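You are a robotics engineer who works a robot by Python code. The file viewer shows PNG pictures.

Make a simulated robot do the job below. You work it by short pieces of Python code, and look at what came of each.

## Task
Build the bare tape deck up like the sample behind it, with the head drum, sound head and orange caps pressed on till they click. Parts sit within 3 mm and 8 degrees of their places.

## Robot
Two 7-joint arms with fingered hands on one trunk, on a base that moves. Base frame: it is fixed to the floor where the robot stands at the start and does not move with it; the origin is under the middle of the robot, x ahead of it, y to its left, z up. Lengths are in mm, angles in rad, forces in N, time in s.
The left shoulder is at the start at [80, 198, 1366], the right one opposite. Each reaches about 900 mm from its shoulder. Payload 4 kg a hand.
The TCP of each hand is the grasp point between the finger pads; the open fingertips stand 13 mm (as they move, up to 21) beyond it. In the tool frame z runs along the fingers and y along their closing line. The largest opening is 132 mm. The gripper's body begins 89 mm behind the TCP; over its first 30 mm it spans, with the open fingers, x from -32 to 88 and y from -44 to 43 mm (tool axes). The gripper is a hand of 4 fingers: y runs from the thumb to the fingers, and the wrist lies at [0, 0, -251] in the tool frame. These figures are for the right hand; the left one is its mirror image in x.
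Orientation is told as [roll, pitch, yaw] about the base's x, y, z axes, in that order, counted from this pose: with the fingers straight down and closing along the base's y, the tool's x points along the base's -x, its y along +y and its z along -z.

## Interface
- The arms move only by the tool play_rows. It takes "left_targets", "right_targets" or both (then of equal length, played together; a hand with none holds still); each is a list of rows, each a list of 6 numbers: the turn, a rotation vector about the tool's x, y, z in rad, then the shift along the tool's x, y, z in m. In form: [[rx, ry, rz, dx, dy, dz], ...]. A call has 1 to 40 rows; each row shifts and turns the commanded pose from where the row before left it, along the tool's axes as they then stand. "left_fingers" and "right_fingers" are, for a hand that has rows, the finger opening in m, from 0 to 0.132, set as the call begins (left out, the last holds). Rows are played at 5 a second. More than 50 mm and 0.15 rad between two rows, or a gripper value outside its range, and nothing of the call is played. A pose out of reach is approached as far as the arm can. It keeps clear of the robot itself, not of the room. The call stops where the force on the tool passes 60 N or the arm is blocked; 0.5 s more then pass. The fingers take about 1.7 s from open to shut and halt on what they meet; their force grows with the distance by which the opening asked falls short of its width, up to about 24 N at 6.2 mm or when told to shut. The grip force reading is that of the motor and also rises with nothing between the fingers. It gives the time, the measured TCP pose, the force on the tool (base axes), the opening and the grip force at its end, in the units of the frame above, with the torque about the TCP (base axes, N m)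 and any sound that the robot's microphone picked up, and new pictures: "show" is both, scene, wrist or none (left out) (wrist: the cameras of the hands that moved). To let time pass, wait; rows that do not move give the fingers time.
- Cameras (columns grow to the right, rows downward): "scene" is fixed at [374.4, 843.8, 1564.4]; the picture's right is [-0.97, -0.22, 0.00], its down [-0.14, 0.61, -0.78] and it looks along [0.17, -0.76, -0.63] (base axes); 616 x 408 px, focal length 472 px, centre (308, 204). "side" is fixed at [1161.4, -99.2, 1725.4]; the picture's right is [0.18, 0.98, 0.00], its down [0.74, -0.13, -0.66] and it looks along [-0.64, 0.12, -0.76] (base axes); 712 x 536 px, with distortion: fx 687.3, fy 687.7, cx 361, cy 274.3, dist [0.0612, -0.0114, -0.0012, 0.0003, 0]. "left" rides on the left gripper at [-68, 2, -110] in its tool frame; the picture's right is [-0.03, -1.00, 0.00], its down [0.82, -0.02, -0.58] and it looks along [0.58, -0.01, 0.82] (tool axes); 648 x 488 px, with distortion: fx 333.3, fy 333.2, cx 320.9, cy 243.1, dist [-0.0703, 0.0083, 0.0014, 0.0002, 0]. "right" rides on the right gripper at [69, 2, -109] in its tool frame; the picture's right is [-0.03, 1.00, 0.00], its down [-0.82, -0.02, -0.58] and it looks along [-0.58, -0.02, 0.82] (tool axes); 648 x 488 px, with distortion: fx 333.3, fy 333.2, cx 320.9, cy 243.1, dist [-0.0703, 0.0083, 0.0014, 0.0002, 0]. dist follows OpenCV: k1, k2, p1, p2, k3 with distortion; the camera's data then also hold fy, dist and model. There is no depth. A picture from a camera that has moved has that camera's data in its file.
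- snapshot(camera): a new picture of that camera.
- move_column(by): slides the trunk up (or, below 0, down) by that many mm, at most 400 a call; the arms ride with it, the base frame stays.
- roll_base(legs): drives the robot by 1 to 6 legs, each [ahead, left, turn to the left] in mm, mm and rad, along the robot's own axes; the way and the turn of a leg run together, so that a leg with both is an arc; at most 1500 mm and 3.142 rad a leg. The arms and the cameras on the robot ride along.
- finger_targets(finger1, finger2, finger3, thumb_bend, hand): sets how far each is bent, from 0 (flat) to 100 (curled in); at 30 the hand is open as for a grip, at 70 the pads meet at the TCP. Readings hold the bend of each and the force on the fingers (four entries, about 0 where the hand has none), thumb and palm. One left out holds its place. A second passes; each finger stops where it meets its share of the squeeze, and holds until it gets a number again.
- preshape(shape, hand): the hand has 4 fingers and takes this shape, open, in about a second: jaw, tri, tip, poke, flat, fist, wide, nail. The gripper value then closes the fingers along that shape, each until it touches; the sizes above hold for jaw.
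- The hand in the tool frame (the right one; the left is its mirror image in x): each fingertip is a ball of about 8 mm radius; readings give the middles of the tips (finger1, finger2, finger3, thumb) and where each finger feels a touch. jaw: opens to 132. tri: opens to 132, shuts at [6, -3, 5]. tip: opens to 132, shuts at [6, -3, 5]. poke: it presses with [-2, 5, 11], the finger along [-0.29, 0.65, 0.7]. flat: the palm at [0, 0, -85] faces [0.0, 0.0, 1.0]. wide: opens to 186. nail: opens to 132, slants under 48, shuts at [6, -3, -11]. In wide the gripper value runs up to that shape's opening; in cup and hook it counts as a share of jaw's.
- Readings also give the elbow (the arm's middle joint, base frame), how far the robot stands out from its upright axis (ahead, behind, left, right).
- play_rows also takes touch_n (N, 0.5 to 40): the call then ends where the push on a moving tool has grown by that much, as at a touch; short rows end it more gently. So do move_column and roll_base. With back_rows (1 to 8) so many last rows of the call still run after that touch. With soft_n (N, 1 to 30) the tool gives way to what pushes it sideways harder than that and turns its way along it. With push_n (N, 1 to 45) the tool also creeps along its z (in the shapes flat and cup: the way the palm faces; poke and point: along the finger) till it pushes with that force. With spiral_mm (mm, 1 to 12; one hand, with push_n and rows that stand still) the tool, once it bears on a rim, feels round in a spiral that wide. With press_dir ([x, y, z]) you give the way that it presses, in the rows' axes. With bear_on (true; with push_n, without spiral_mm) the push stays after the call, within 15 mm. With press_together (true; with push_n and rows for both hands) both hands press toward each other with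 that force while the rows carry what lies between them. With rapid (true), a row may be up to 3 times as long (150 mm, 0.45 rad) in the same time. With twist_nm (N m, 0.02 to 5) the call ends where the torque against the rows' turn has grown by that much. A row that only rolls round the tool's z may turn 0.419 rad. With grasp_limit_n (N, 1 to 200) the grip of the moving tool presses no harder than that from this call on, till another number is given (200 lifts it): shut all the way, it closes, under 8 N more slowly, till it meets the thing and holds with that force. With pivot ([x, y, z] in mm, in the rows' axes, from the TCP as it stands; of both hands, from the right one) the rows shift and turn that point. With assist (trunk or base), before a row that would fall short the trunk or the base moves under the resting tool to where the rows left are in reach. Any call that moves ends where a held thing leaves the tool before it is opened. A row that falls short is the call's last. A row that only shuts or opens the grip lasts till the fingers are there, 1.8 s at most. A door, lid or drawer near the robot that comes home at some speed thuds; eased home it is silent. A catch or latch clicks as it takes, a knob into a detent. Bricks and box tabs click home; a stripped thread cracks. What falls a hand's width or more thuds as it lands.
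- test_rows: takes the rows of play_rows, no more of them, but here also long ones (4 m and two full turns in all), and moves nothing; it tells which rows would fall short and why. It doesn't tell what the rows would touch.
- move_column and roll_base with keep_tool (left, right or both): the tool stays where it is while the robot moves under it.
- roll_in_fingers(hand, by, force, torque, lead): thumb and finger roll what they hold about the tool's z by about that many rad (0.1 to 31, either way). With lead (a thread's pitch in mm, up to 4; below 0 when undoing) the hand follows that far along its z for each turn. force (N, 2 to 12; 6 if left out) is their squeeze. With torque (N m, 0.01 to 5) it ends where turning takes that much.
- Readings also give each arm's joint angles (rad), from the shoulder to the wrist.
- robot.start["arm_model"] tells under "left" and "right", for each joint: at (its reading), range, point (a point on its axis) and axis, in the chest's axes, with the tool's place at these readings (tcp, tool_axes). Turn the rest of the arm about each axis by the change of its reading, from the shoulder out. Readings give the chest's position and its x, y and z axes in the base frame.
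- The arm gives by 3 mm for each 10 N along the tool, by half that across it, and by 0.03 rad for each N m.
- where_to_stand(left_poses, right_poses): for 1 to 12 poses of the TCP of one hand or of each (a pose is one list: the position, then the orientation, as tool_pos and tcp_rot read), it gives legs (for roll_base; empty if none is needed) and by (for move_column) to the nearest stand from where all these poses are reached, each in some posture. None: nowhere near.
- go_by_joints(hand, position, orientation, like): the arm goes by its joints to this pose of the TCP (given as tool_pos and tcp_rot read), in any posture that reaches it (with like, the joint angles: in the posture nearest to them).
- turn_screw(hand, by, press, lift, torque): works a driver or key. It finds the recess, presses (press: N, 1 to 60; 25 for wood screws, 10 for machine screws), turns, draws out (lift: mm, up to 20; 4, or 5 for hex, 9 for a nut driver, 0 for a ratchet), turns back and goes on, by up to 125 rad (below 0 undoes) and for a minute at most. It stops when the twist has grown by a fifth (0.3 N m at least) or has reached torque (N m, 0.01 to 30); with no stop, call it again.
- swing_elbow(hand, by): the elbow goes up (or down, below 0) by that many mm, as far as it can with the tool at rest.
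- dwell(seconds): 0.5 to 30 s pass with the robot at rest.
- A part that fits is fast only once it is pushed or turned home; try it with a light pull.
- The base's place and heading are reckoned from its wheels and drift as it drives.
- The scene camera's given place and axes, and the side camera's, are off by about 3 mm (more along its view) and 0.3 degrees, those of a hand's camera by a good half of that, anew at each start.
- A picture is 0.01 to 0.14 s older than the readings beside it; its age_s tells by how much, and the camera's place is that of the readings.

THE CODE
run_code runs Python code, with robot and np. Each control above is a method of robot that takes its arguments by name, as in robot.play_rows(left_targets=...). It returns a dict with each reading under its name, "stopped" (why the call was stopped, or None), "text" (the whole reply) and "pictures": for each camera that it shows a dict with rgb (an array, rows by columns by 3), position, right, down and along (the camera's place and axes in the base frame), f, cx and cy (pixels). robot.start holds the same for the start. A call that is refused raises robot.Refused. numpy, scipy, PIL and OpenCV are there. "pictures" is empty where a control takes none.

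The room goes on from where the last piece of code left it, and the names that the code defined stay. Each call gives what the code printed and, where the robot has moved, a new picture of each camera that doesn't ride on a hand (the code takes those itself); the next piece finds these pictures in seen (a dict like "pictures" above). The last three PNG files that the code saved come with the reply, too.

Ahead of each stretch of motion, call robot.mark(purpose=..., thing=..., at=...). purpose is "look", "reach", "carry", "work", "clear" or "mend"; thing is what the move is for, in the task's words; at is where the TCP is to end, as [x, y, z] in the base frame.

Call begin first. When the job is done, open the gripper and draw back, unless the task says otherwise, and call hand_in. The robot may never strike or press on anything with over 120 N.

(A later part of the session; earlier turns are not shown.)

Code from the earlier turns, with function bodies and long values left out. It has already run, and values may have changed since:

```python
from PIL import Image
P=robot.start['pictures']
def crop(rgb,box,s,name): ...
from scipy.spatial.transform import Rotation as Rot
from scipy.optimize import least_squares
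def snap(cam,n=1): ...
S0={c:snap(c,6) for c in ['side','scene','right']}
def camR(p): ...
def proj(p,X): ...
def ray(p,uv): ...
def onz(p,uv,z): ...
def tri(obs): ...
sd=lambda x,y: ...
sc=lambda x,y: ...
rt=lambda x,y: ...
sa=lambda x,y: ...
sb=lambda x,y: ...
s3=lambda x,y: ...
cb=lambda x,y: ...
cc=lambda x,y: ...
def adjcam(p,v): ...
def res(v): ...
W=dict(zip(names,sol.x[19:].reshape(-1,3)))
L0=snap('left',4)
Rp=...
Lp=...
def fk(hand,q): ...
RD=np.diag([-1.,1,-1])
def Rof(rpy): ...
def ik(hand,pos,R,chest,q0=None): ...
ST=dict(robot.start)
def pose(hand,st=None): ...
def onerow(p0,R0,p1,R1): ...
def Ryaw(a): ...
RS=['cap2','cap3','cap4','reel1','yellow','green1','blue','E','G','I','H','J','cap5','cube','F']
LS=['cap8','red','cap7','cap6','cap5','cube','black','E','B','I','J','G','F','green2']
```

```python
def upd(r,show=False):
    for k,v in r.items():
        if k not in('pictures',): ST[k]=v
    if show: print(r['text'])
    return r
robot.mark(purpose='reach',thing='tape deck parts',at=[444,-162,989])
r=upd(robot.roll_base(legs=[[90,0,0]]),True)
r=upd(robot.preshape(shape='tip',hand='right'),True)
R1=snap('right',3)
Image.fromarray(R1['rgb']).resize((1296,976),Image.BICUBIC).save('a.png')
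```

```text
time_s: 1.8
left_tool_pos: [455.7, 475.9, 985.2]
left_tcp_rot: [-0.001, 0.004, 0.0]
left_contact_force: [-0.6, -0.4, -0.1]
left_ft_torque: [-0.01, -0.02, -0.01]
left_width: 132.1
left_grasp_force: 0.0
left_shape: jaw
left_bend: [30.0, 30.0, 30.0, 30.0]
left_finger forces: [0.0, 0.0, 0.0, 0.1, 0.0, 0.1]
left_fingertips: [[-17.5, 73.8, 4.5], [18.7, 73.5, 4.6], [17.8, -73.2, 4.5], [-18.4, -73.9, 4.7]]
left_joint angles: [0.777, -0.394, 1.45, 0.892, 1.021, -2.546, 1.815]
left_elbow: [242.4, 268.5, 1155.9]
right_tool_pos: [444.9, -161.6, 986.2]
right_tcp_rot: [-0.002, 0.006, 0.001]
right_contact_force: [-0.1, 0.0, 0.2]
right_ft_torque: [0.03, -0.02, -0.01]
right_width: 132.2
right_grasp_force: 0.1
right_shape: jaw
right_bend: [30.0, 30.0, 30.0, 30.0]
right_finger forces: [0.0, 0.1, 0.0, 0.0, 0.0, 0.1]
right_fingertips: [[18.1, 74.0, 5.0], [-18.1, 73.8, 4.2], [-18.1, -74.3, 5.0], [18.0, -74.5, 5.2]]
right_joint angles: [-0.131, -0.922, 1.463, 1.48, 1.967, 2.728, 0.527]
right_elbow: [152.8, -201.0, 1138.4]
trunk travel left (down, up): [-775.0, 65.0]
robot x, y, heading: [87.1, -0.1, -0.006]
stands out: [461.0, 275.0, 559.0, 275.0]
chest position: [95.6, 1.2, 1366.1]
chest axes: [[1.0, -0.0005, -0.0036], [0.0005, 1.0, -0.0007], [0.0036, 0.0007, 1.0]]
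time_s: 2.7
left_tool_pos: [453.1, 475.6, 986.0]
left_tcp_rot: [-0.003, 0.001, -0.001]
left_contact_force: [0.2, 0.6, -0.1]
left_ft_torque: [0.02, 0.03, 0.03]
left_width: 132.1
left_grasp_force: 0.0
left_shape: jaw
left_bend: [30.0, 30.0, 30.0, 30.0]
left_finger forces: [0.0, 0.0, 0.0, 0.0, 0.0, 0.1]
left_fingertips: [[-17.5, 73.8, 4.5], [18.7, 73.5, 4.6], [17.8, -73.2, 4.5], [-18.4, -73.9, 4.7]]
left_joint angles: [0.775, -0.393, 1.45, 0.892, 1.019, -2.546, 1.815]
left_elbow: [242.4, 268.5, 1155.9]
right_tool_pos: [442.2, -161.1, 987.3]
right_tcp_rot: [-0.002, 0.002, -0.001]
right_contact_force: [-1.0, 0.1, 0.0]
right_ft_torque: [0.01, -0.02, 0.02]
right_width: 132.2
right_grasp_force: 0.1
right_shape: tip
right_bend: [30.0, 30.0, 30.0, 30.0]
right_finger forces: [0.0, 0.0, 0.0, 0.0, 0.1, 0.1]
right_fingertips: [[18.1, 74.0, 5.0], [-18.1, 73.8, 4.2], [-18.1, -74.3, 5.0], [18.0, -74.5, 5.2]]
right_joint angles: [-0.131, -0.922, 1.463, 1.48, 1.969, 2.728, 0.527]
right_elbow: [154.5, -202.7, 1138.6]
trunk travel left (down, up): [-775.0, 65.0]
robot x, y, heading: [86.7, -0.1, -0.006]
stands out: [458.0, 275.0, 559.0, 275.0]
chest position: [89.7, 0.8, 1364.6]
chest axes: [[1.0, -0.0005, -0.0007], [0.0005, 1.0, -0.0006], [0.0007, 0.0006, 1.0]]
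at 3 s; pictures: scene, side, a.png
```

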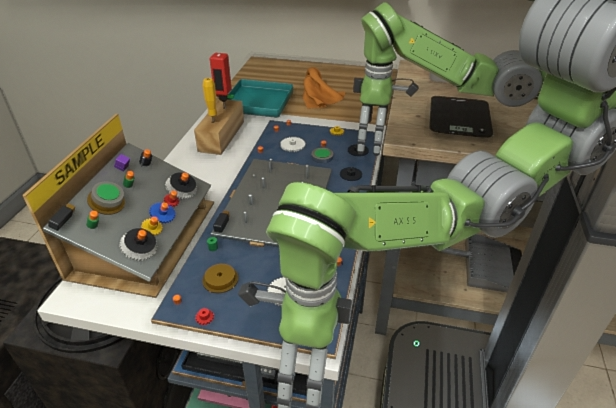

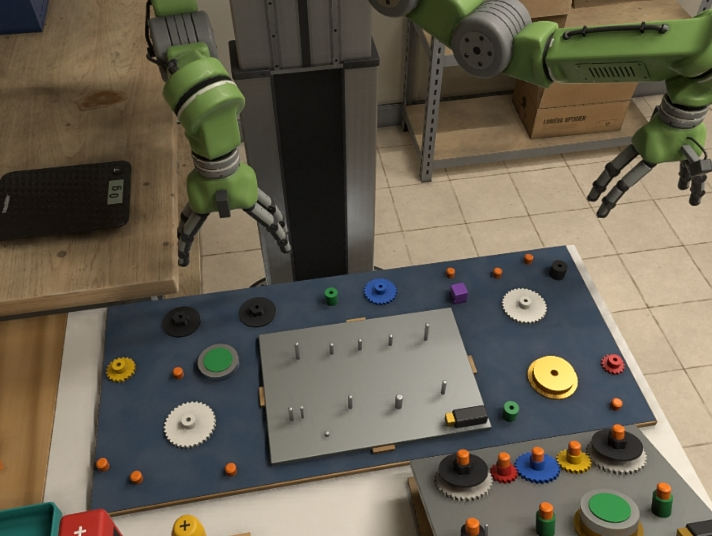

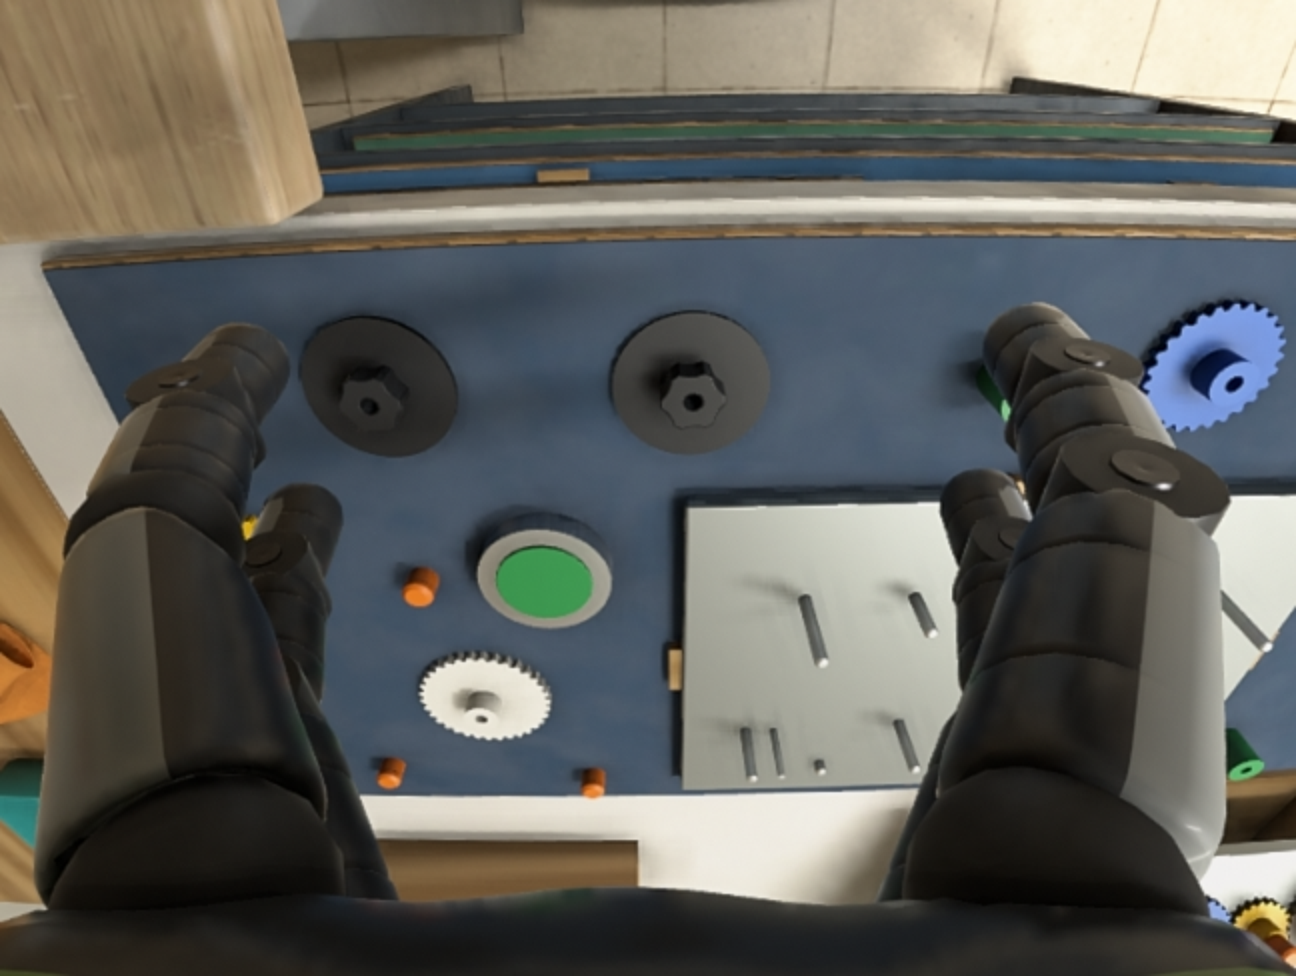

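```python
from scipy.interpolate import PchipInterpolator
def mkrows(p0,R0,pts,R1=None,vmax=42.,wmax=0.13,rot_span=(0,1),nmin=2):
    """smooth path from p0 through pts; returns rows"""
    P_=np.array([p0]+[np.array(p,float) for p in pts])
    R1=R0 if R1 is None else R1
    seg=np.linalg.norm(np.diff(P_,axis=0),axis=1); s=np.r_[0,np.cumsum(np.maximum(seg,1e-6))]
    f=PchipInterpolator(s/s[-1],P_,axis=0)
    uu=np.linspace(0,1,400); D=f(uu); L=np.r_[0,np.cumsum(np.linalg.norm(np.diff(D,axis=0),axis=1)+1e-9)]
    rv=Rot.from_matrix(R0.T@R1).as_rotvec(); ang=np.linalg.norm(rv)
    n=max(nmin,int(np.ceil(L[-1]/vmax)))
    while True:
        t=np.linspace(0,1,n+1); e=0.35*t+0.65*(0.5-0.5*np.cos(np.pi*t))
        X=f(np.interp(e*L[-1],L,uu))
        a=np.clip((e-rot_span[0])/(rot_span[1]-rot_span[0]),0,1)
        if np.max(np.linalg.norm(np.diff(X,axis=0),axis=1))<=vmax and np.max(np.diff(a))*ang<=wmax: break
        n+=1
    Rs=[R0@Rot.from_rotvec(rv*x).as_matrix() for x in a]
    return [onerow(X[i],Rs[i],X[i+1],Rs[i+1]) for i in range(n)]
def brief(hand):
    g=lambda k:ST.get(hand+'_'+k)
    print(hand,'pos',g('tool_pos'),'rot',g('tcp_rot'),'F',g('contact_force'),'w',g('width'),'gf',g('grasp_force'),'stopped:',ST.get('stopped'))
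def play(hand,rows,w=None,full=False,**kw):
    a={hand+'_targets':[[float(x) for x in r] for r in rows]}
    if w is not None: a[hand+'_fingers']=w/1000
    r=upd(robot.play_rows(**a,**kw))
    other='left' if hand=='right' else 'right'
    if full: print('\n'.join(l for l in r['text'].split('\n') if not l.startswith(other)))
    else:
        brief(hand)
        ex=[l for l in r['text'].split('\n') if not l.startswith(('left_','right_','time_s','trunk','robot x','stands','chest'))]
        if ex: print('  >>',' | '.join(ex))
    return r
def go(hand,pts,R1=None,w=None,test=True,full=False,vmax=42.,rot_span=(0,1),nmin=2,**kw):
    p0,R0=pose(hand); rows=mkrows(p0,R0,pts,R1,vmax=vmax,rot_span=rot_span,nmin=nmin)
    if test:
        tx=robot.test_rows(**{hand+'_targets':[[float(x) for x in r] for r in rows]})['text']
        if not tx.startswith('every'): print(tx); raise RuntimeError('short')
    return play(hand,rows,w,full,**kw)
PICS=[]
def look(hand,n=2):
    p=snap(hand,n); p['tp'],p['tR']=pose(hand); p['tips']=np.array(ST[hand+'_fingertips']); p['i']=len(PICS); PICS.append(p); return p
R1['tp'],R1['tR']=pose('right'); R1['tips']=np.array(ST['right_fingertips']); R1['i']=0; PICS.append(R1)
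tgt=np.array([W['whiteR'][0]+18,W['whiteR'][1],935.])
robot.mark(purpose='reach',thing='white gear',at=list(tgt))
go('right',[[600,-222,970],tgt],RD,w=34,full=True)
p=look('right'); Image.fromarray(p['rgb']).resize((1296,976),Image.BICUBIC).save('a.png')
```

```text
time_s: 5.0
right_tool_pos: [682.0, -252.3, 935.5]
right_tcp_rot: [-0.002, 0.004, -0.001]
right_contact_force: [-0.2, 0.6, -0.1]
right_ft_torque: [0.0, 0.01, 0.0]
right_width: 33.3
right_grasp_force: 0.0
right_shape: tip
right_bend: [60.0, 60.0, 60.0, 60.0]
right_finger forces: [0.0, 0.1, 0.1, 0.0, 0.0, 0.1]
right_fingertips: [[18.3, 24.2, 5.0], [-18.1, 23.4, 5.7], [-18.2, -23.9, 5.3], [18.2, -24.8, 4.8]]
right_joint angles: [0.106, 0.269, 0.791, 0.737, 2.33, 2.255, 0.653]
right_elbow: [376.7, -214.7, 1155.2]
right joints allow a turn about the tool's z of: [2.443, -3.84]
trunk travel left (down, up): [-775.0, 65.0]
robot x, y, heading: [86.7, -0.1, -0.006]
stands out: [655.0, 275.0, 559.0, 316.0]
chest position: [93.3, 0.5, 1368.2]
chest axes: [[1.0, -0.0005, -0.0021], [0.0005, 1.0, -0.0005], [0.0021, 0.0005, 1.0]]
at 5 s; pictures: scene, side, a.png
```

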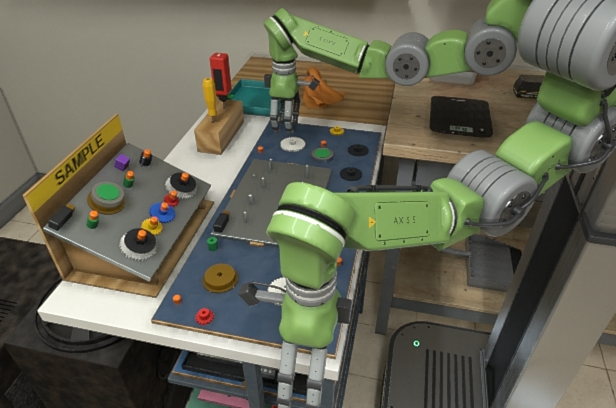

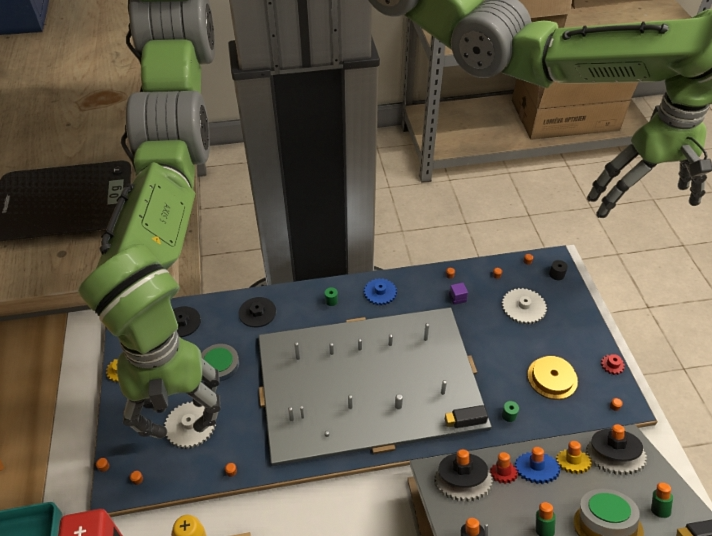

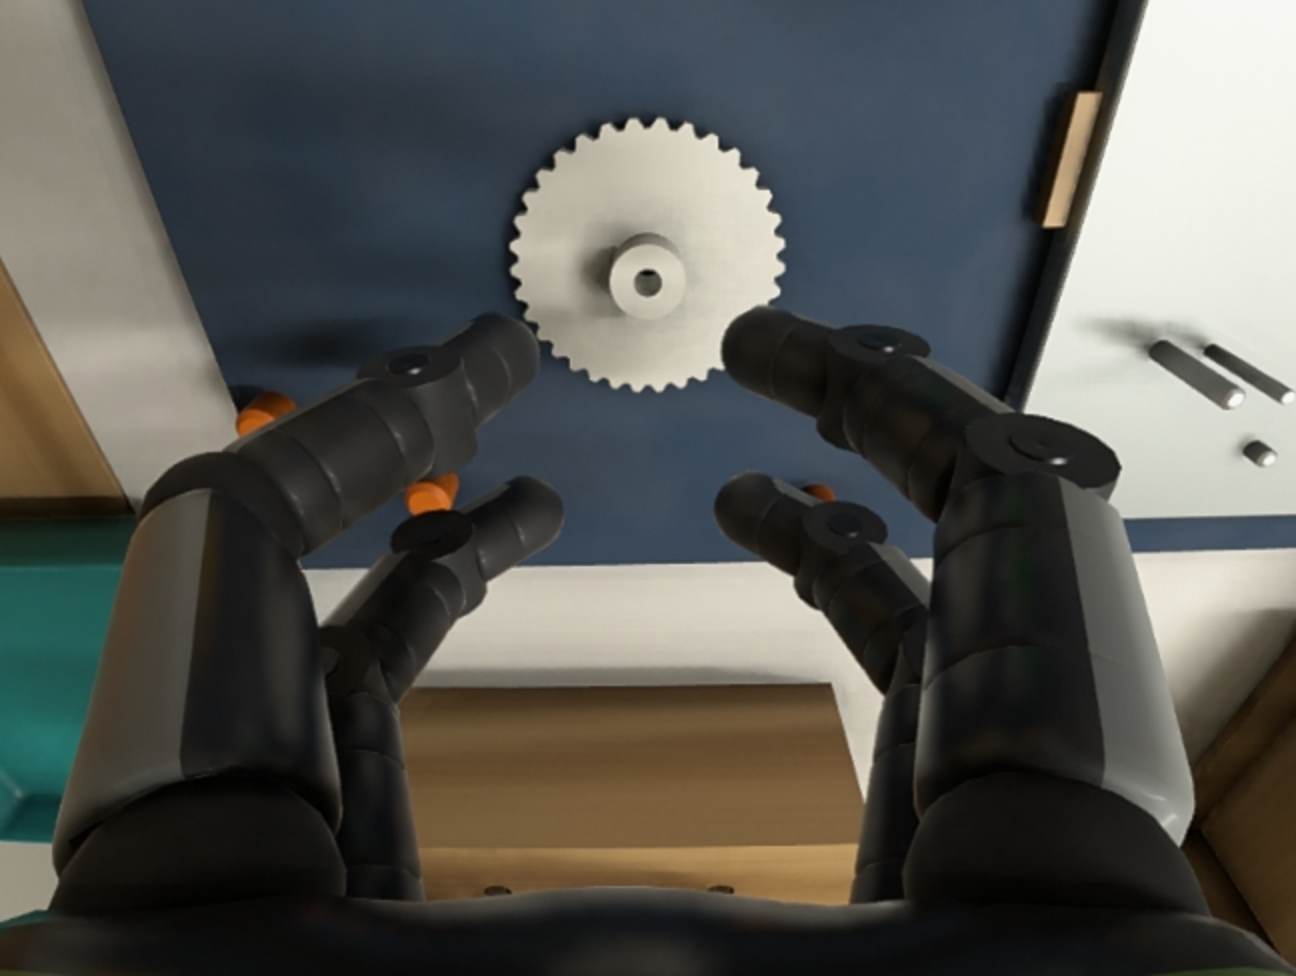

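```python
from PIL import ImageDraw
def circ(c,r,n=72,a0=0,a1=2*np.pi):
    t=np.linspace(a0,a1,n); return np.array(c,float)+np.c_[r*np.cos(t),r*np.sin(t),0*t]
def sph(p,c,r,n=60):
    d=c-p['position']; D=np.linalg.norm(d); d=d/D; u=np.cross(d,[0.3,0.5,0.8]); u/=np.linalg.norm(u); v=np.cross(d,u)
    t=np.linspace(0,2*np.pi,n); rr=r*np.sqrt(1-r*r/D/D)
    return c-d*r*r/D+rr*(np.outer(np.cos(t),u)+np.outer(np.sin(t),v))
def over(p,curves,box,s,name,pts=None,gamma=1.0):
    rgb=(255*(p['rgb']/255.)**gamma).astype(np.uint8)
    im=Image.fromarray(rgb).crop(box); im=im.resize((int(im.width*s),int(im.height*s)),Image.BICUBIC); d=ImageDraw.Draw(im)
    for c in curves:
        col=(255,0,255)
        if isinstance(c,tuple): c,col=c
        uv=(proj(p,c)-box[:2])*s
        if len(uv)==1: x,y=uv[0]; d.line([x-5,y,x+5,y],fill=col); d.line([x,y-5,x,y+5],fill=col)
        else: d.line([tuple(x) for x in uv],fill=col,width=1)
    if pts is not None:
        for x,y in (np.array(pts)-box[:2])*s: d.ellipse([x-1.5,y-1.5,x+1.5,y+1.5],fill=(0,255,255))
    if name: im.save(name)
    return im
T2W=lambda p,x:p['tp']+np.array(x,float)@p['tR'].T
p=PICS[1]
print('cam in tool',p['tR'].T@(p['position']-p['tp']),camR(p)@p['tR'])
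print('cam in tool',PICS[0]['tR'].T@(PICS[0]['position']-PICS[0]['tp']),camR(PICS[0])@PICS[0]['tR'])
w=W['whiteR']
cur=[sph(p,T2W(p,[sx*18,sy*24.6,5]),8) for sx in(1,-1) for sy in (1,-1)]+[circ(w,8),circ(w,2.9),circ(w-[0,0,10],36)]
over(p,cur,(215,45,440,285),5,'a.png',gamma=0.7)
print(onz(p,[648/2,283/2],889))
q=PICS[0]
over(q,[sph(q,T2W(q,[sx*18,sy*74,5]),8) for sx in(1,-1) for sy in (1,-1)],(50,130,630,310),2.6,'b.png',gamma=0.7)
```

```text
cam in tool [  68.34    3.31 -109.03] [[-0.03  1.   -0.  ]
 [-0.82 -0.02 -0.58]
 [-0.58 -0.01  0.82]]
cam in tool [  68.92    1.91 -109.37] [[-0.02  1.   -0.  ]
 [-0.82 -0.02 -0.58]
 [-0.58 -0.01  0.82]]
[[ 664.59 -248.81  889.  ]]
at 5 s; pictures: a.png, b.png
```

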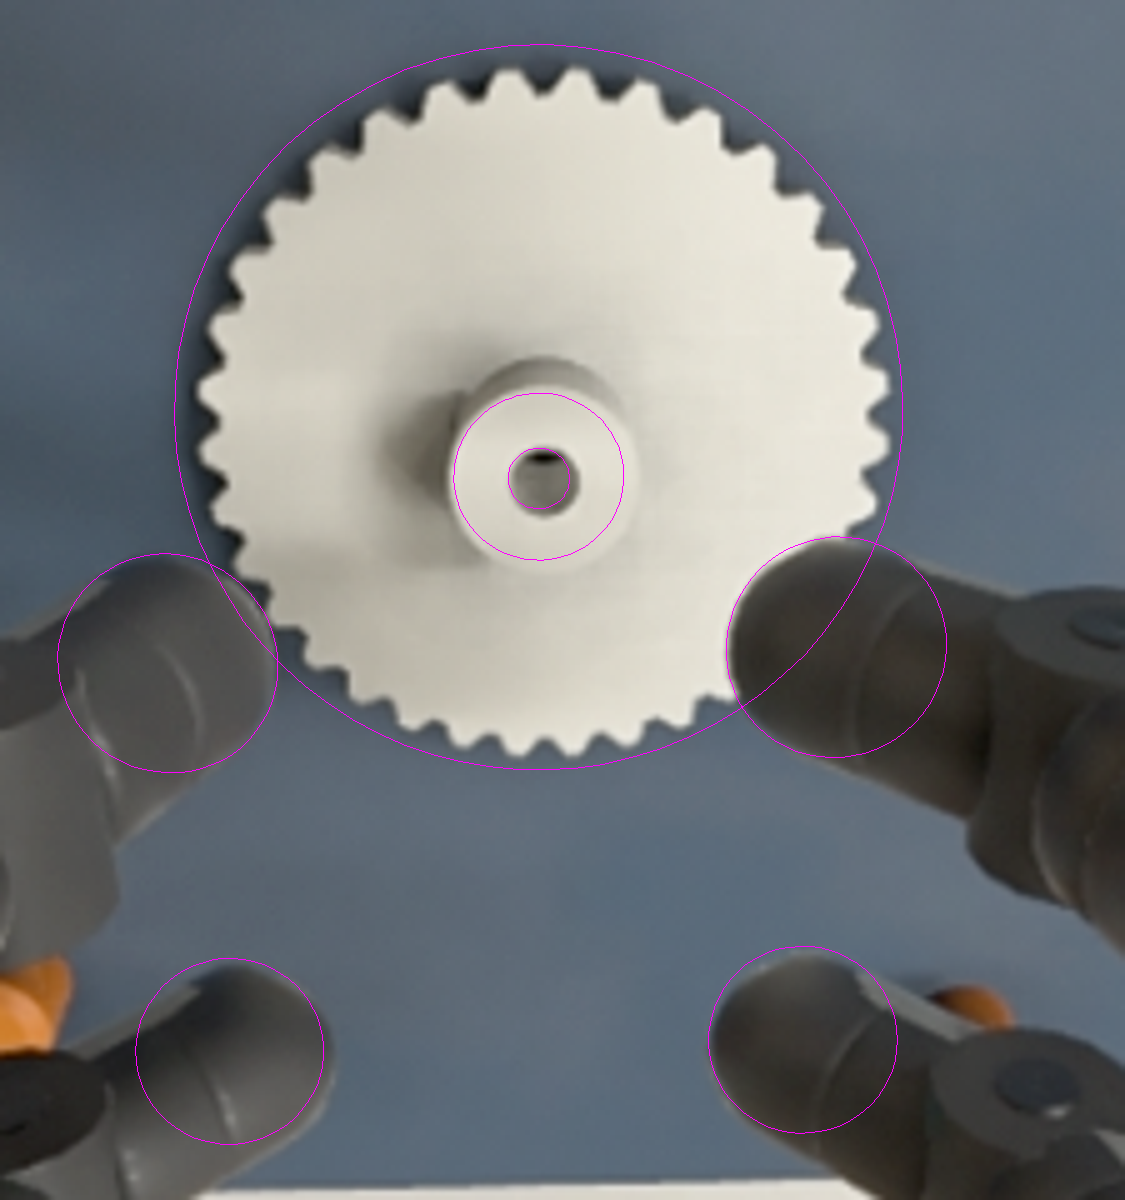

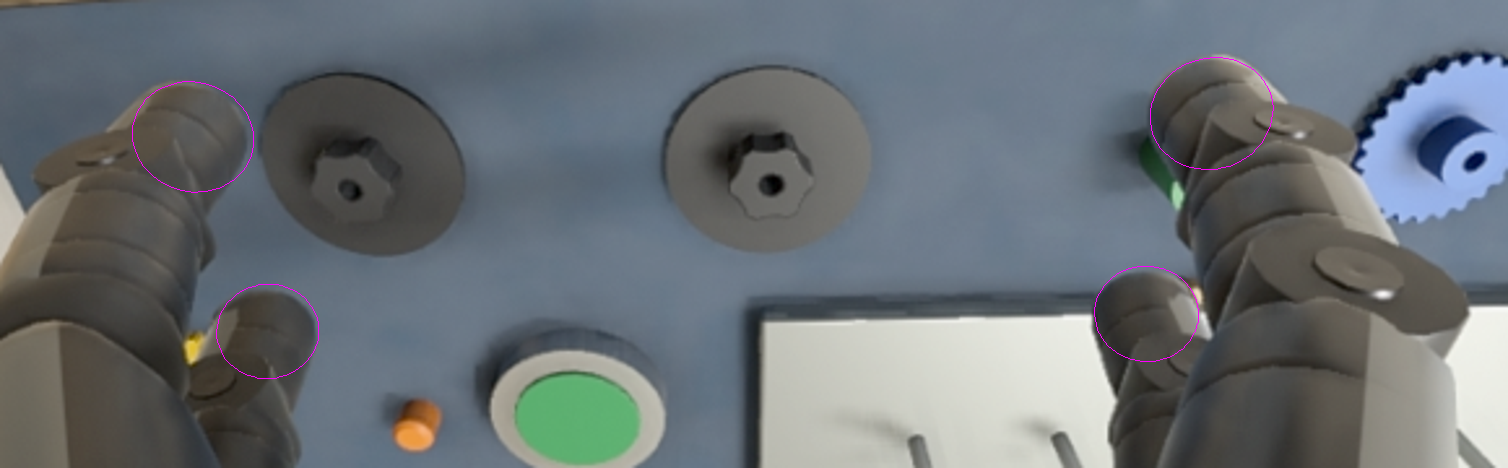

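```python
np.set_printoptions(precision=4,suppress=True,linewidth=160)
def he(p,tp,tR): return tR.T@(p['position']-tp), camR(p)@tR
for p,tp,tR in [(P['right'],*pose('right',robot.start)),(S0['right'],*pose('right',robot.start))]+[(q,q['tp'],q['tR']) for q in PICS]+[(snap('right'),*pose('right'))]:
    a,b=he(p,tp,tR); print(p['position'],a,b[0],b[2])
for p,tp,tR in [(P['left'],*pose('left',robot.start)),(L0,*pose('left',robot.start)),(snap('left'),*pose('left'))]:
    a,b=he(p,tp,tR); print(p['position'],a,b[0],b[2])
Cc=np.array(ST['chest axes']).T
for h in ('right','left'):
    pp,RR,_=fk(h,ST[h+'_joint angles']); print(h,Cc@pp+ST['chest position'],ST[h+'_tool_pos'])
```

```text
[ 284.  -158.5 1096. ] [  70.725     3.8366 -106.9845] [-0.0258  0.9997  0.0006] [-0.5796 -0.0155  0.8147]
[ 284.  -158.5 1096. ] [  70.725     3.8366 -106.9845] [-0.0258  0.9997  0.0006] [-0.5796 -0.0155  0.8147]
[ 373.5 -158.9 1096.8] [  68.921     1.9126 -109.3664] [-0.0239  0.9997 -0.0015] [-0.5783 -0.0126  0.8157]
[ 614.1 -248.7 1044.8] [  68.3402    3.314  -109.0344] [-0.0252  0.9997 -0.0005] [-0.5771 -0.0141  0.8165]
[ 614.1 -248.7 1044.8] [  68.3402    3.314  -109.0344] [-0.0252  0.9997 -0.0005] [-0.5771 -0.0141  0.8165]
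[ 431.7  479.3 1093.8] [ -67.1731    4.4675 -107.602 ] [-0.0258 -0.9997  0.0003] [ 0.5758 -0.0146  0.8175]
[ 431.7  479.3 1093.8] [ -67.1731    4.4675 -107.602 ] [-0.0258 -0.9997  0.0003] [ 0.5758 -0.0146  0.8175]
[ 520.9  477.6 1094.3] [ -67.4894    1.8422 -108.4736] [-0.025  -0.9997  0.002 ] [ 0.5791 -0.0128  0.8151]
right [ 682.6841 -252.5881  937.1385] [682.0, -252.3, 935.5]
left [453.3786 474.7654 988.1535] [453.3, 475.5, 985.9]
at 5 s; pictures: none, as the robot has not moved
```

```python
from scipy.ndimage import map_coordinates, gaussian_filter1d
def sample(rgb,uv):
    return np.stack([map_coordinates(rgb[...,c],[uv[...,1]-0.5,uv[...,0]-0.5],order=1,mode='nearest') for c in range(3)],-1)
def find_edges(p,uv,nrm,rng=3.,minc=4.):
    if 'lin' not in p: p['lin']=p['rgb'].astype(np.float32)
    s=np.arange(-rng-2,rng+2.01,0.25)
    pr=sample(p['lin'],uv[:,None,:]+s[None,:,None]*nrm[:,None,:])
    g=np.linalg.norm(gaussian_filter1d(pr,2.4,axis=1,order=1,mode='nearest'),axis=2)*4
    sc=g*np.exp(-0.5*(s/(rng*0.9))**2)[None]*(np.abs(s)<=rng)[None]
    pk=(g[:,1:-1]>=g[:,:-2])&(g[:,1:-1]>g[:,2:]); sc[:,1:-1]*=pk; sc[:,0]=sc[:,-1]=0
    i=np.clip(sc.argmax(1),1,len(s)-2); k=np.arange(len(uv))
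    a,b,c=g[k,i-1],g[k,i],g[k,i+1]; off=s[i]+0.25*np.clip(0.5*(a-c)/(a-2*b+c-1e-9),-1,1)
    ok=(sc[k,i]>0)&(b>minc)&(uv[:,0]>3)&(uv[:,1]>3)&(uv[:,0]<p['rgb'].shape[1]-3)&(uv[:,1]<p['rgb'].shape[0]-3)
    return uv+off[:,None]*nrm,ok,b
def fit_edges(model,x0,prior=None,rngs=(5,3,2,1.5),minc=4.,sig=0.5):
    """model(x)-> list of (pic, uv (n,2) polyline, mask)"""
    x=np.array(x0,float)
    for rng in rngs:
        M=model(x,True); T=[]
        for p,uv,m in M:
            t=np.gradient(uv,axis=0); t/=np.linalg.norm(t,axis=1)[:,None]+1e-12; n=np.c_[-t[:,1],t[:,0]]
            e,ok,b=find_edges(p,uv,n,rng,minc); ok&=m; T.append((e,n,ok,np.sqrt(np.clip(b/25,0.15,1))))
        def f(x):
            r=[(((uv-e)*n).sum(1)*w_)[ok]/sig for (p,uv,m),(e,n,ok,w_) in zip(model(x,False),T)]
            return np.concatenate(r+([prior(x)] if prior else []))
        s=least_squares(f,x,loss='soft_l1' if rng>2.5 else 'cauchy',x_scale='jac'); x=s.x
    pts=[(m[0],t[0][t[2]]) for m,t in zip(M,T)]
    n=sum(len(q[1]) for q in pts)
    return x,pts,(n,float(np.median(np.abs(s.fun[:n]))*sig))
HE0={'right':(np.array([69,2.3,-109.]),Rot.from_matrix(np.mean([he(q,q['tp'],q['tR'])[1] for q in PICS],0)).as_matrix())}
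def withcam(p,tp,tR,HE_):
    q=dict(p); q['position']=tp+tR@HE_[0]; R=HE_[1]@tR.T; q['right'],q['down'],q['along']=R; q['tp'],q['tR']=tp,tR
    if 'lin' not in p: p['lin']=p['rgb'].astype(np.float32)
    q['lin']=p['lin']; return q
def heof(hand,x): return (HE0[hand][0]+x[:3],HE0[hand][1]@Rot.from_rotvec(x[3:6]).as_matrix())
def tiparc(q,c,sy,n=30,span=1.15):
    # arc of the ball's outline on the side away from the finger's shaft
    d=c-q['position']; D=np.linalg.norm(d); d=d/D
    out=np.array([0,-sy*0.6,0.8]); u=out-d*(out@d); u/=np.linalg.norm(u); v=np.cross(d,u)
    t=np.linspace(-span,span,n); rr=8*np.sqrt(1-64/D/D)
    return c-d*64/D+rr*(np.outer(np.cos(t),u)+np.outer(np.sin(t),v))
def mt(x,vis):
    out=[]
    for j,(p,yy) in enumerate([(PICS[0],74.),(PICS[1],24.4)]):
        q=withcam(p,np.zeros(3),np.eye(3),heof('right',x))
        for sx in (1,-1):
            for sy in (1,-1):
                uv=proj(q,tiparc(q,np.array([18.*sx,(yy+x[6+2*j+(sx<0)])*sy,5]),sy)); out.append((q,uv,np.ones(len(uv),bool)))
    return out
x,pts,st=fit_edges(mt,np.zeros(10),prior=lambda x:np.r_[x[:3]/1.5,x[3:6]/0.003,x[6:]/0.5]*2)
print(x,st); HE={'right':heof('right',x)}; print(HE)
for j,nm,box,s in [(0,'b.png',(50,130,630,310),2.6),(1,'a.png',(215,135,440,285),6)]:
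    q=withcam(PICS[j],np.zeros(3),np.eye(3),HE['right'])
    over(q,[sph(q,np.array([18.*sx,([74,24.4][j]+x[6+2*j+(sx<0)])*sy,5]),8) for sx in(1,-1) for sy in (1,-1)],box,s,nm,gamma=0.7,pts=np.vstack([a[1] for a in pts[4*j:4*j+4]]))
```

```text
[-1.1076  1.759   2.4637 -0.0072 -0.0003 -0.0044 -1.1158 -1.348  -0.1197 -0.1569] (234, 0.2613352660943201)
{'right': (array([  67.8924,    4.059 , -106.5363]), array([[-0.029 ,  0.9996,  0.0062],
       [-0.8159, -0.0201, -0.5778],
       [-0.5774, -0.0218,  0.8162]]))}
at 5 s; pictures: b.png, a.png
```

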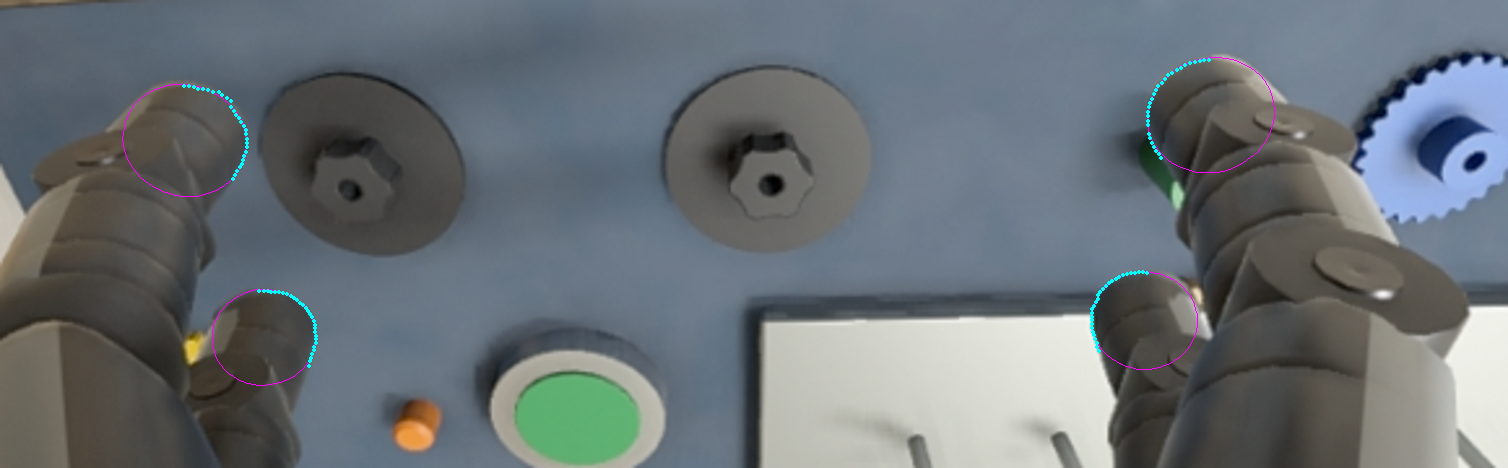

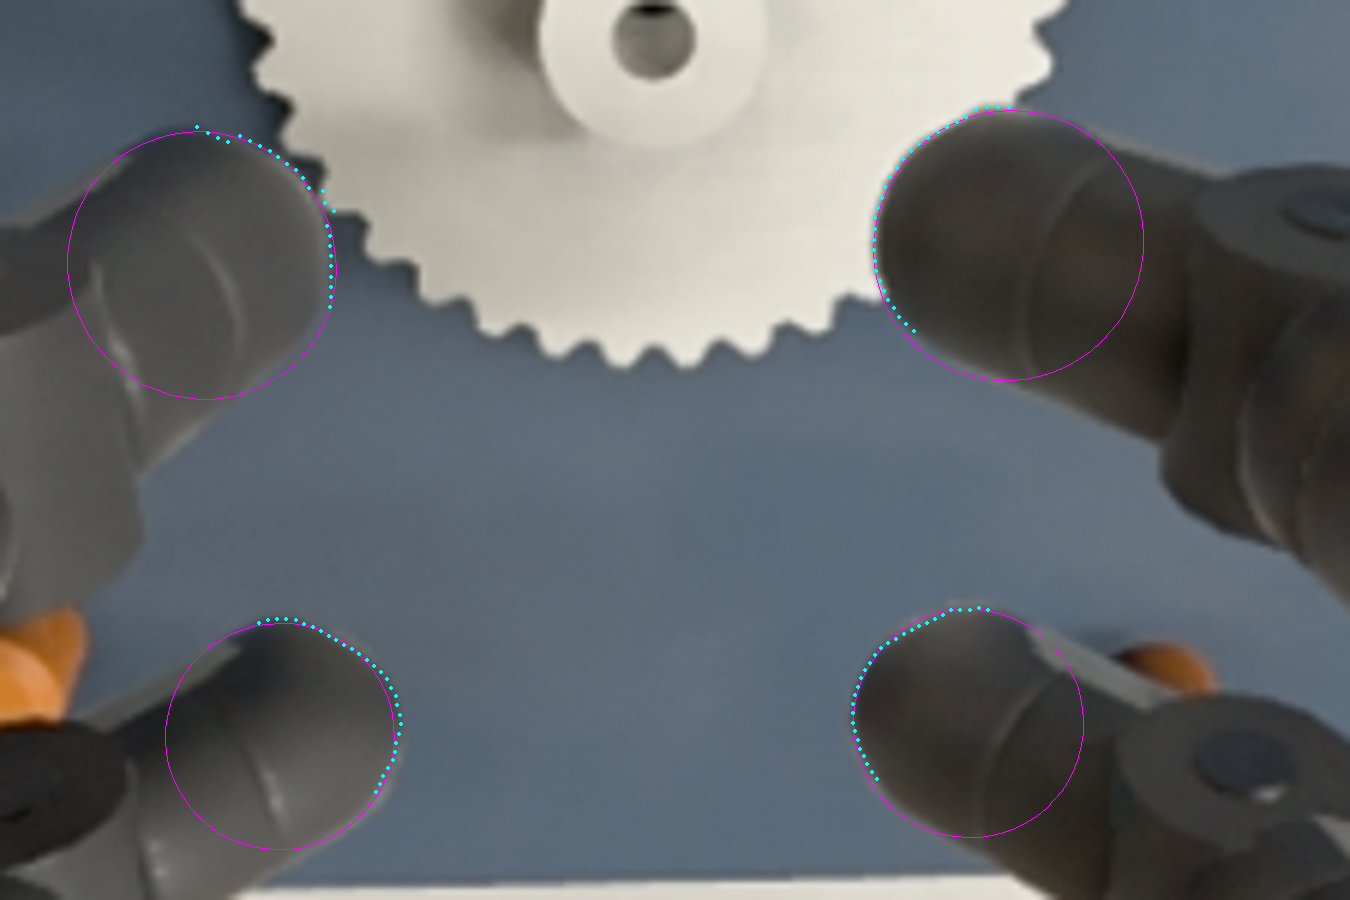

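```python
def tiparc(q,c,sy,n=30,span=1.15,r=8):
    d=c-q['position']; D=np.linalg.norm(d); d=d/D
    out=np.array([0,-sy*0.6,0.8]); u=out-d*(out@d); u/=np.linalg.norm(u); v=np.cross(d,u)
    t=np.linspace(-span,span,n); rr=r*np.sqrt(1-r*r/D/D)
    return c-d*r*r/D+rr*(np.outer(np.cos(t),u)+np.outer(np.sin(t),v))
def mt(x,vis):
    out=[]
    for j,(p,yy) in enumerate([(PICS[0],74.),(PICS[1],24.3)]):
        q=withcam(p,np.zeros(3),np.eye(3),heof('right',x))
        for sx in (1,-1):
            for sy in (1,-1):
                uv=proj(q,tiparc(q,np.array([18.*sx,(yy+x[6+2*j+(sx<0)])*sy,5]),sy,r=8+x[10])); out.append((q,uv,np.ones(len(uv),bool)))
    return out
x,pts,st=fit_edges(mt,np.zeros(11),prior=lambda x:np.r_[np.repeat(x[:3]/1.5,12),np.repeat(x[3:6]/0.003,12),np.repeat(x[6:10]/0.25,12),x[10]/0.5],sig=1.0)
print(x,st); HE={'right':heof('right',x)}; print(HE)
q=withcam(PICS[1],np.zeros(3),np.eye(3),HE['right'])
def onx(q,uv,x):
    d=ray(q,np.array(uv)/2)[0]; return q['position']+d*(x-q['position'][0])/d[0]
for nm,uv,xx in [('f1 dist',(878,343),27),('f1 mid',(1043,447),28.5),('th dist',(412,365),27),('f2 dist',(843,527),-9),('f3 dist',(432,531),-9),('f3 mid',(328,660),-8),('open f1 dist',(1085,357),27),('open f1 mid',(1145,467),28.5),('open th',(175,379),27)]:
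    print(nm,onx(q,uv,xx))
side=snap('side',2); crop(side['rgb'],(90,310,260,470),7,'a.png')
sn=snap('scene',2); crop(sn['rgb'],(240,50,340,160),9,'b.png')
```

```text
[ 0.0706  0.5008  0.3193  0.     -0.0005 -0.0005 -0.0031 -0.0759 -0.019   0.0585 -0.0484] (221, 0.4389251730087608)
{'right': (array([  69.0706,    2.8008, -108.6807]), array([[-0.025 ,  0.9997, -0.001 ],
       [-0.8161, -0.021 , -0.5775],
       [-0.5773, -0.0136,  0.8164]]))}
f1 dist [ 27.      38.814  -11.6744]
f1 mid [ 28.5     48.0123 -45.1054]
th dist [ 27.     -33.2474 -15.8266]
f2 dist [ -9.      38.2942 -12.7237]
f3 dist [ -9.     -38.7017 -11.4588]
f3 mid [ -8.     -46.4135 -43.2986]
open f1 dist [ 27.      69.1932 -17.5079]
open f1 mid [ 28.5     57.6558 -49.5406]
open th [ 27.     -70.7097 -17.5584]
at 5 s; pictures: a.png, b.png
```

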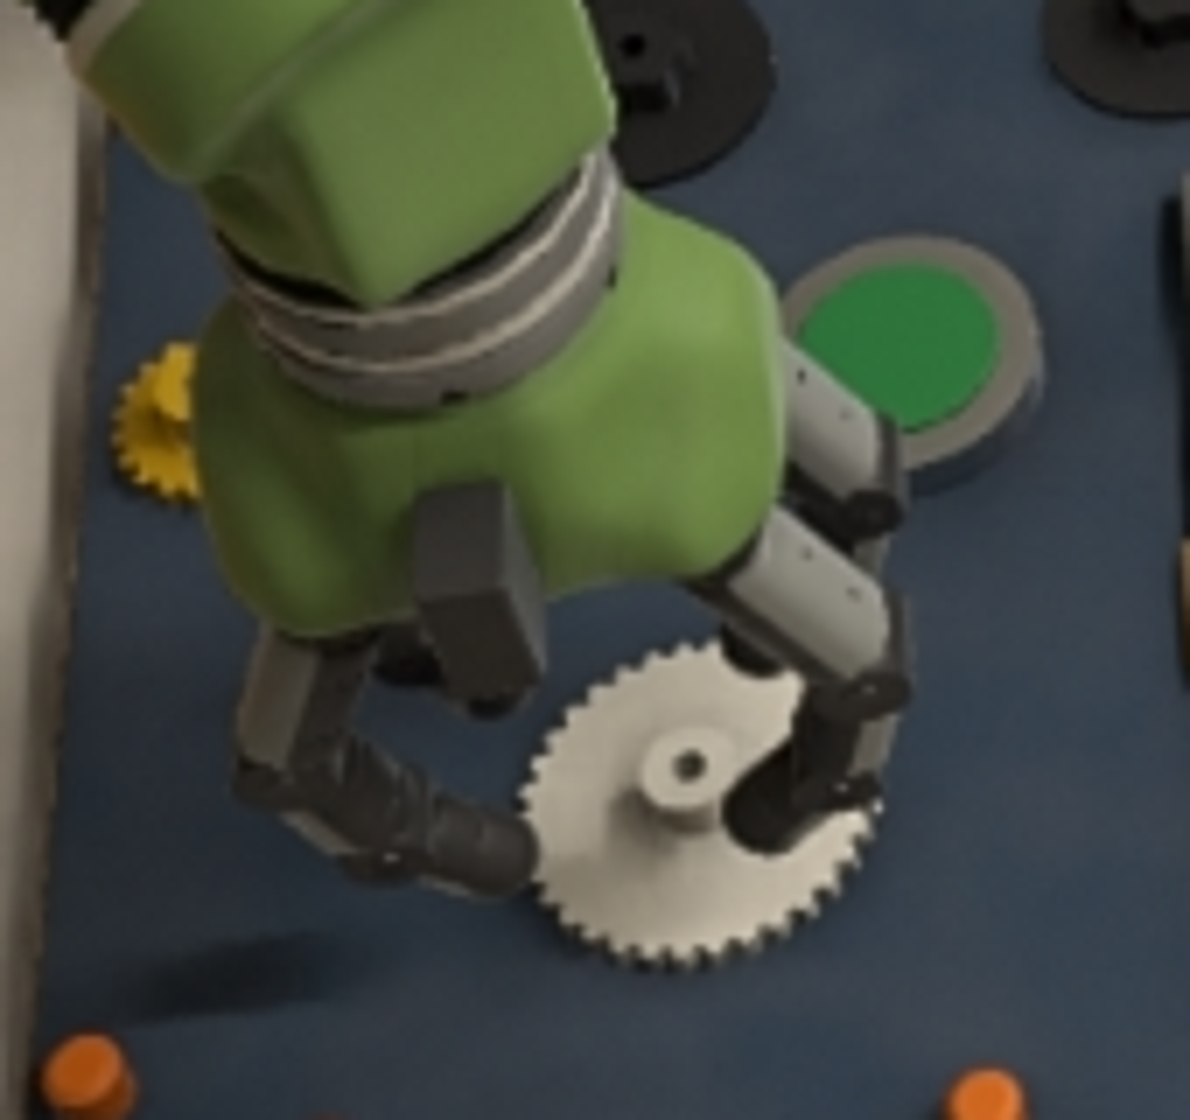

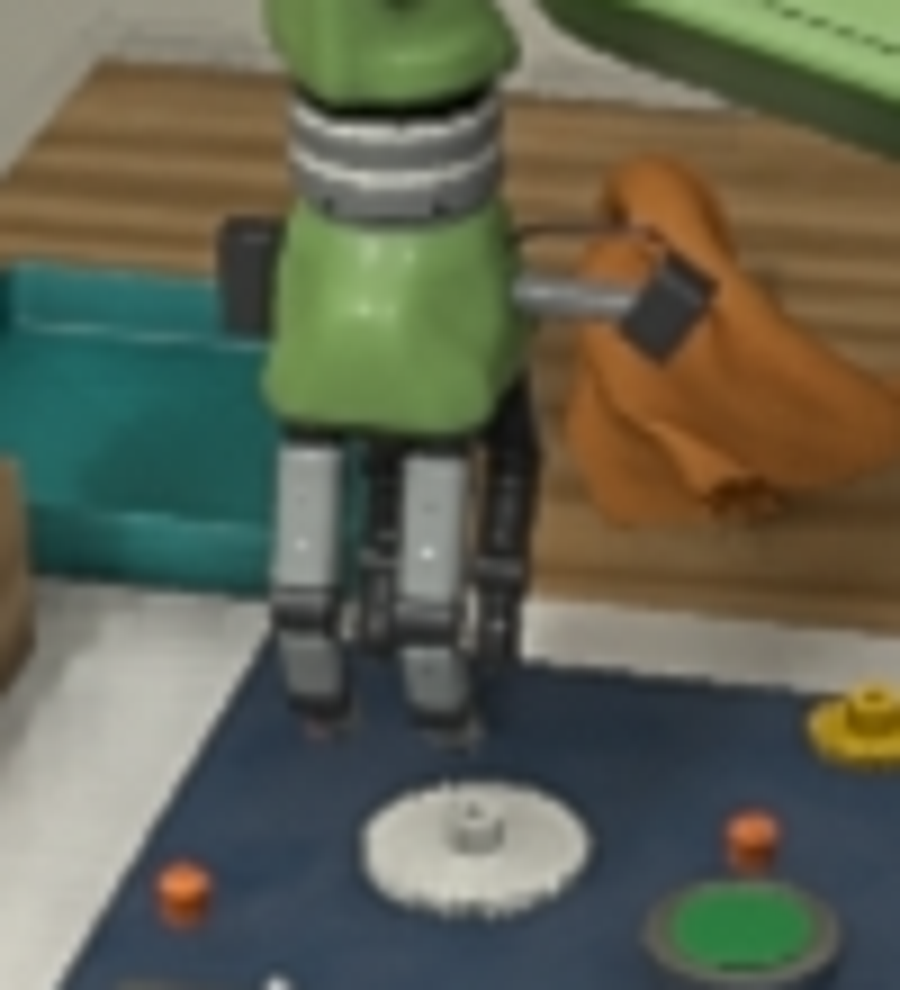

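```python
np.set_printoptions(precision=2,suppress=True,linewidth=160)
def fused(p,hand):
    """tool pose of a picture: mean of the tool reading and the one implied by the camera's given place"""
    he0=(np.array([69,2.5,-108.8]),HE0['right'][1]) if hand=='right' else HE0['left']
    Rc=camR(p).T@he0[1]; tc=p['position']-Rc@he0[0]
    R=Rot.from_matrix([Rc,p['tR']]).mean().as_matrix()
    return withcam(p,(tc+p['tp'])/2,R,HE[hand])
def finger_caps(yt_pos,yt_neg=None,yt_idle=None,hand='right'):
    def one(yt):
        return np.array([[yt,5],[np.interp(yt,[8,24.3,50,74],[24,38.5,56,69.5]),np.interp(yt,[8,24.3,50,74],[-10,-12,-16,-17.5])],
                         [np.interp(yt,[8,24.3,50,74],[42,47.5,53.5,57.6]),np.interp(yt,[8,24.3,74],[-41,-44.5,-49.5])],[35,-90]])
    out=[]
    return one
_one=finger_caps(0)
def hand_caps(tips):
    out=[]
    for t in tips:
        J=_one(abs(t[1])); J=np.c_[np.full(4,18*np.sign(t[0])),J[:,0]*np.sign(t[1]),J[:,1]]
        out+=[(J[0],J[1],8.5),(J[1],J[2],10.),(J[2],J[3],11.)]
    return out
def occluded(q,X,extra=2.):
    Xt=(X-q['tp'])@q['tR']; c=(q['position']-q['tp'])@q['tR']; d=Xt-c; D=np.linalg.norm(d,axis=1); d/=D[:,None]
    occ=np.zeros(len(X),bool)
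    for a,b,r in hand_caps(q['tips']):
        for t in np.linspace(0,1,9):
            s=a+(b-a)*t-c; al=d@s; occ|=(np.sum(s*s)-al**2<(r+extra)**2)&(al<D+2)&(al>0)
    uv=proj(q,X); return occ|(uv[:,1]>(440 if q['name']=='right' else 422))
def teeth(c,N,rt,rr,ph,per=8):
    t=np.arange(N*per)/(N*per)*2*np.pi; u=np.abs(((t*N/(2*np.pi))+0.5)%1-0.5)
    r=np.interp(u,[0,0.14,0.42,0.5],[rt,rt,rr,rr])
    return np.array(c)+np.c_[r*np.cos(t+ph),r*np.sin(t+ph),0*t]
q=fused(PICS[1],'right')
def mg(x,vis):
    c=np.array([x[0],x[1],889.]); cs=[circ(c,x[2],60),circ(c,x[3],40),teeth(c-[0,0,x[4]],34,x[5],x[6],x[7])]
    return [(q,proj(q,X),~occluded(q,X) if vis else None) for X in cs]
c=onz(q,[324,141.5],889)[0]
x,pts,st=fit_edges(mg,[c[0],c[1],9,3.3,10,34.3,32,0.07],rngs=(3,2,1.5),minc=2.5)
print(x,st,q['tp'])
c=np.array([x[0],x[1],889.])
over(q,[circ(c,x[2]),circ(c,x[3]),teeth(c-[0,0,x[4]],34,x[5],x[6],x[7])],(245,50,405,205),7,'a.png',pts=np.vstack([a[1] for a in pts]))
print('in tool',(c-q['tp'])@q['tR'])
```

```text
[ 664.11 -248.9     9.      3.28   11.01   34.3    32.15    0.08] (318, 0.11277357050487752) [ 682.29 -251.94  935.59]
in tool [17.98  3.12 46.66]
at 5 s; pictures: a.png
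```

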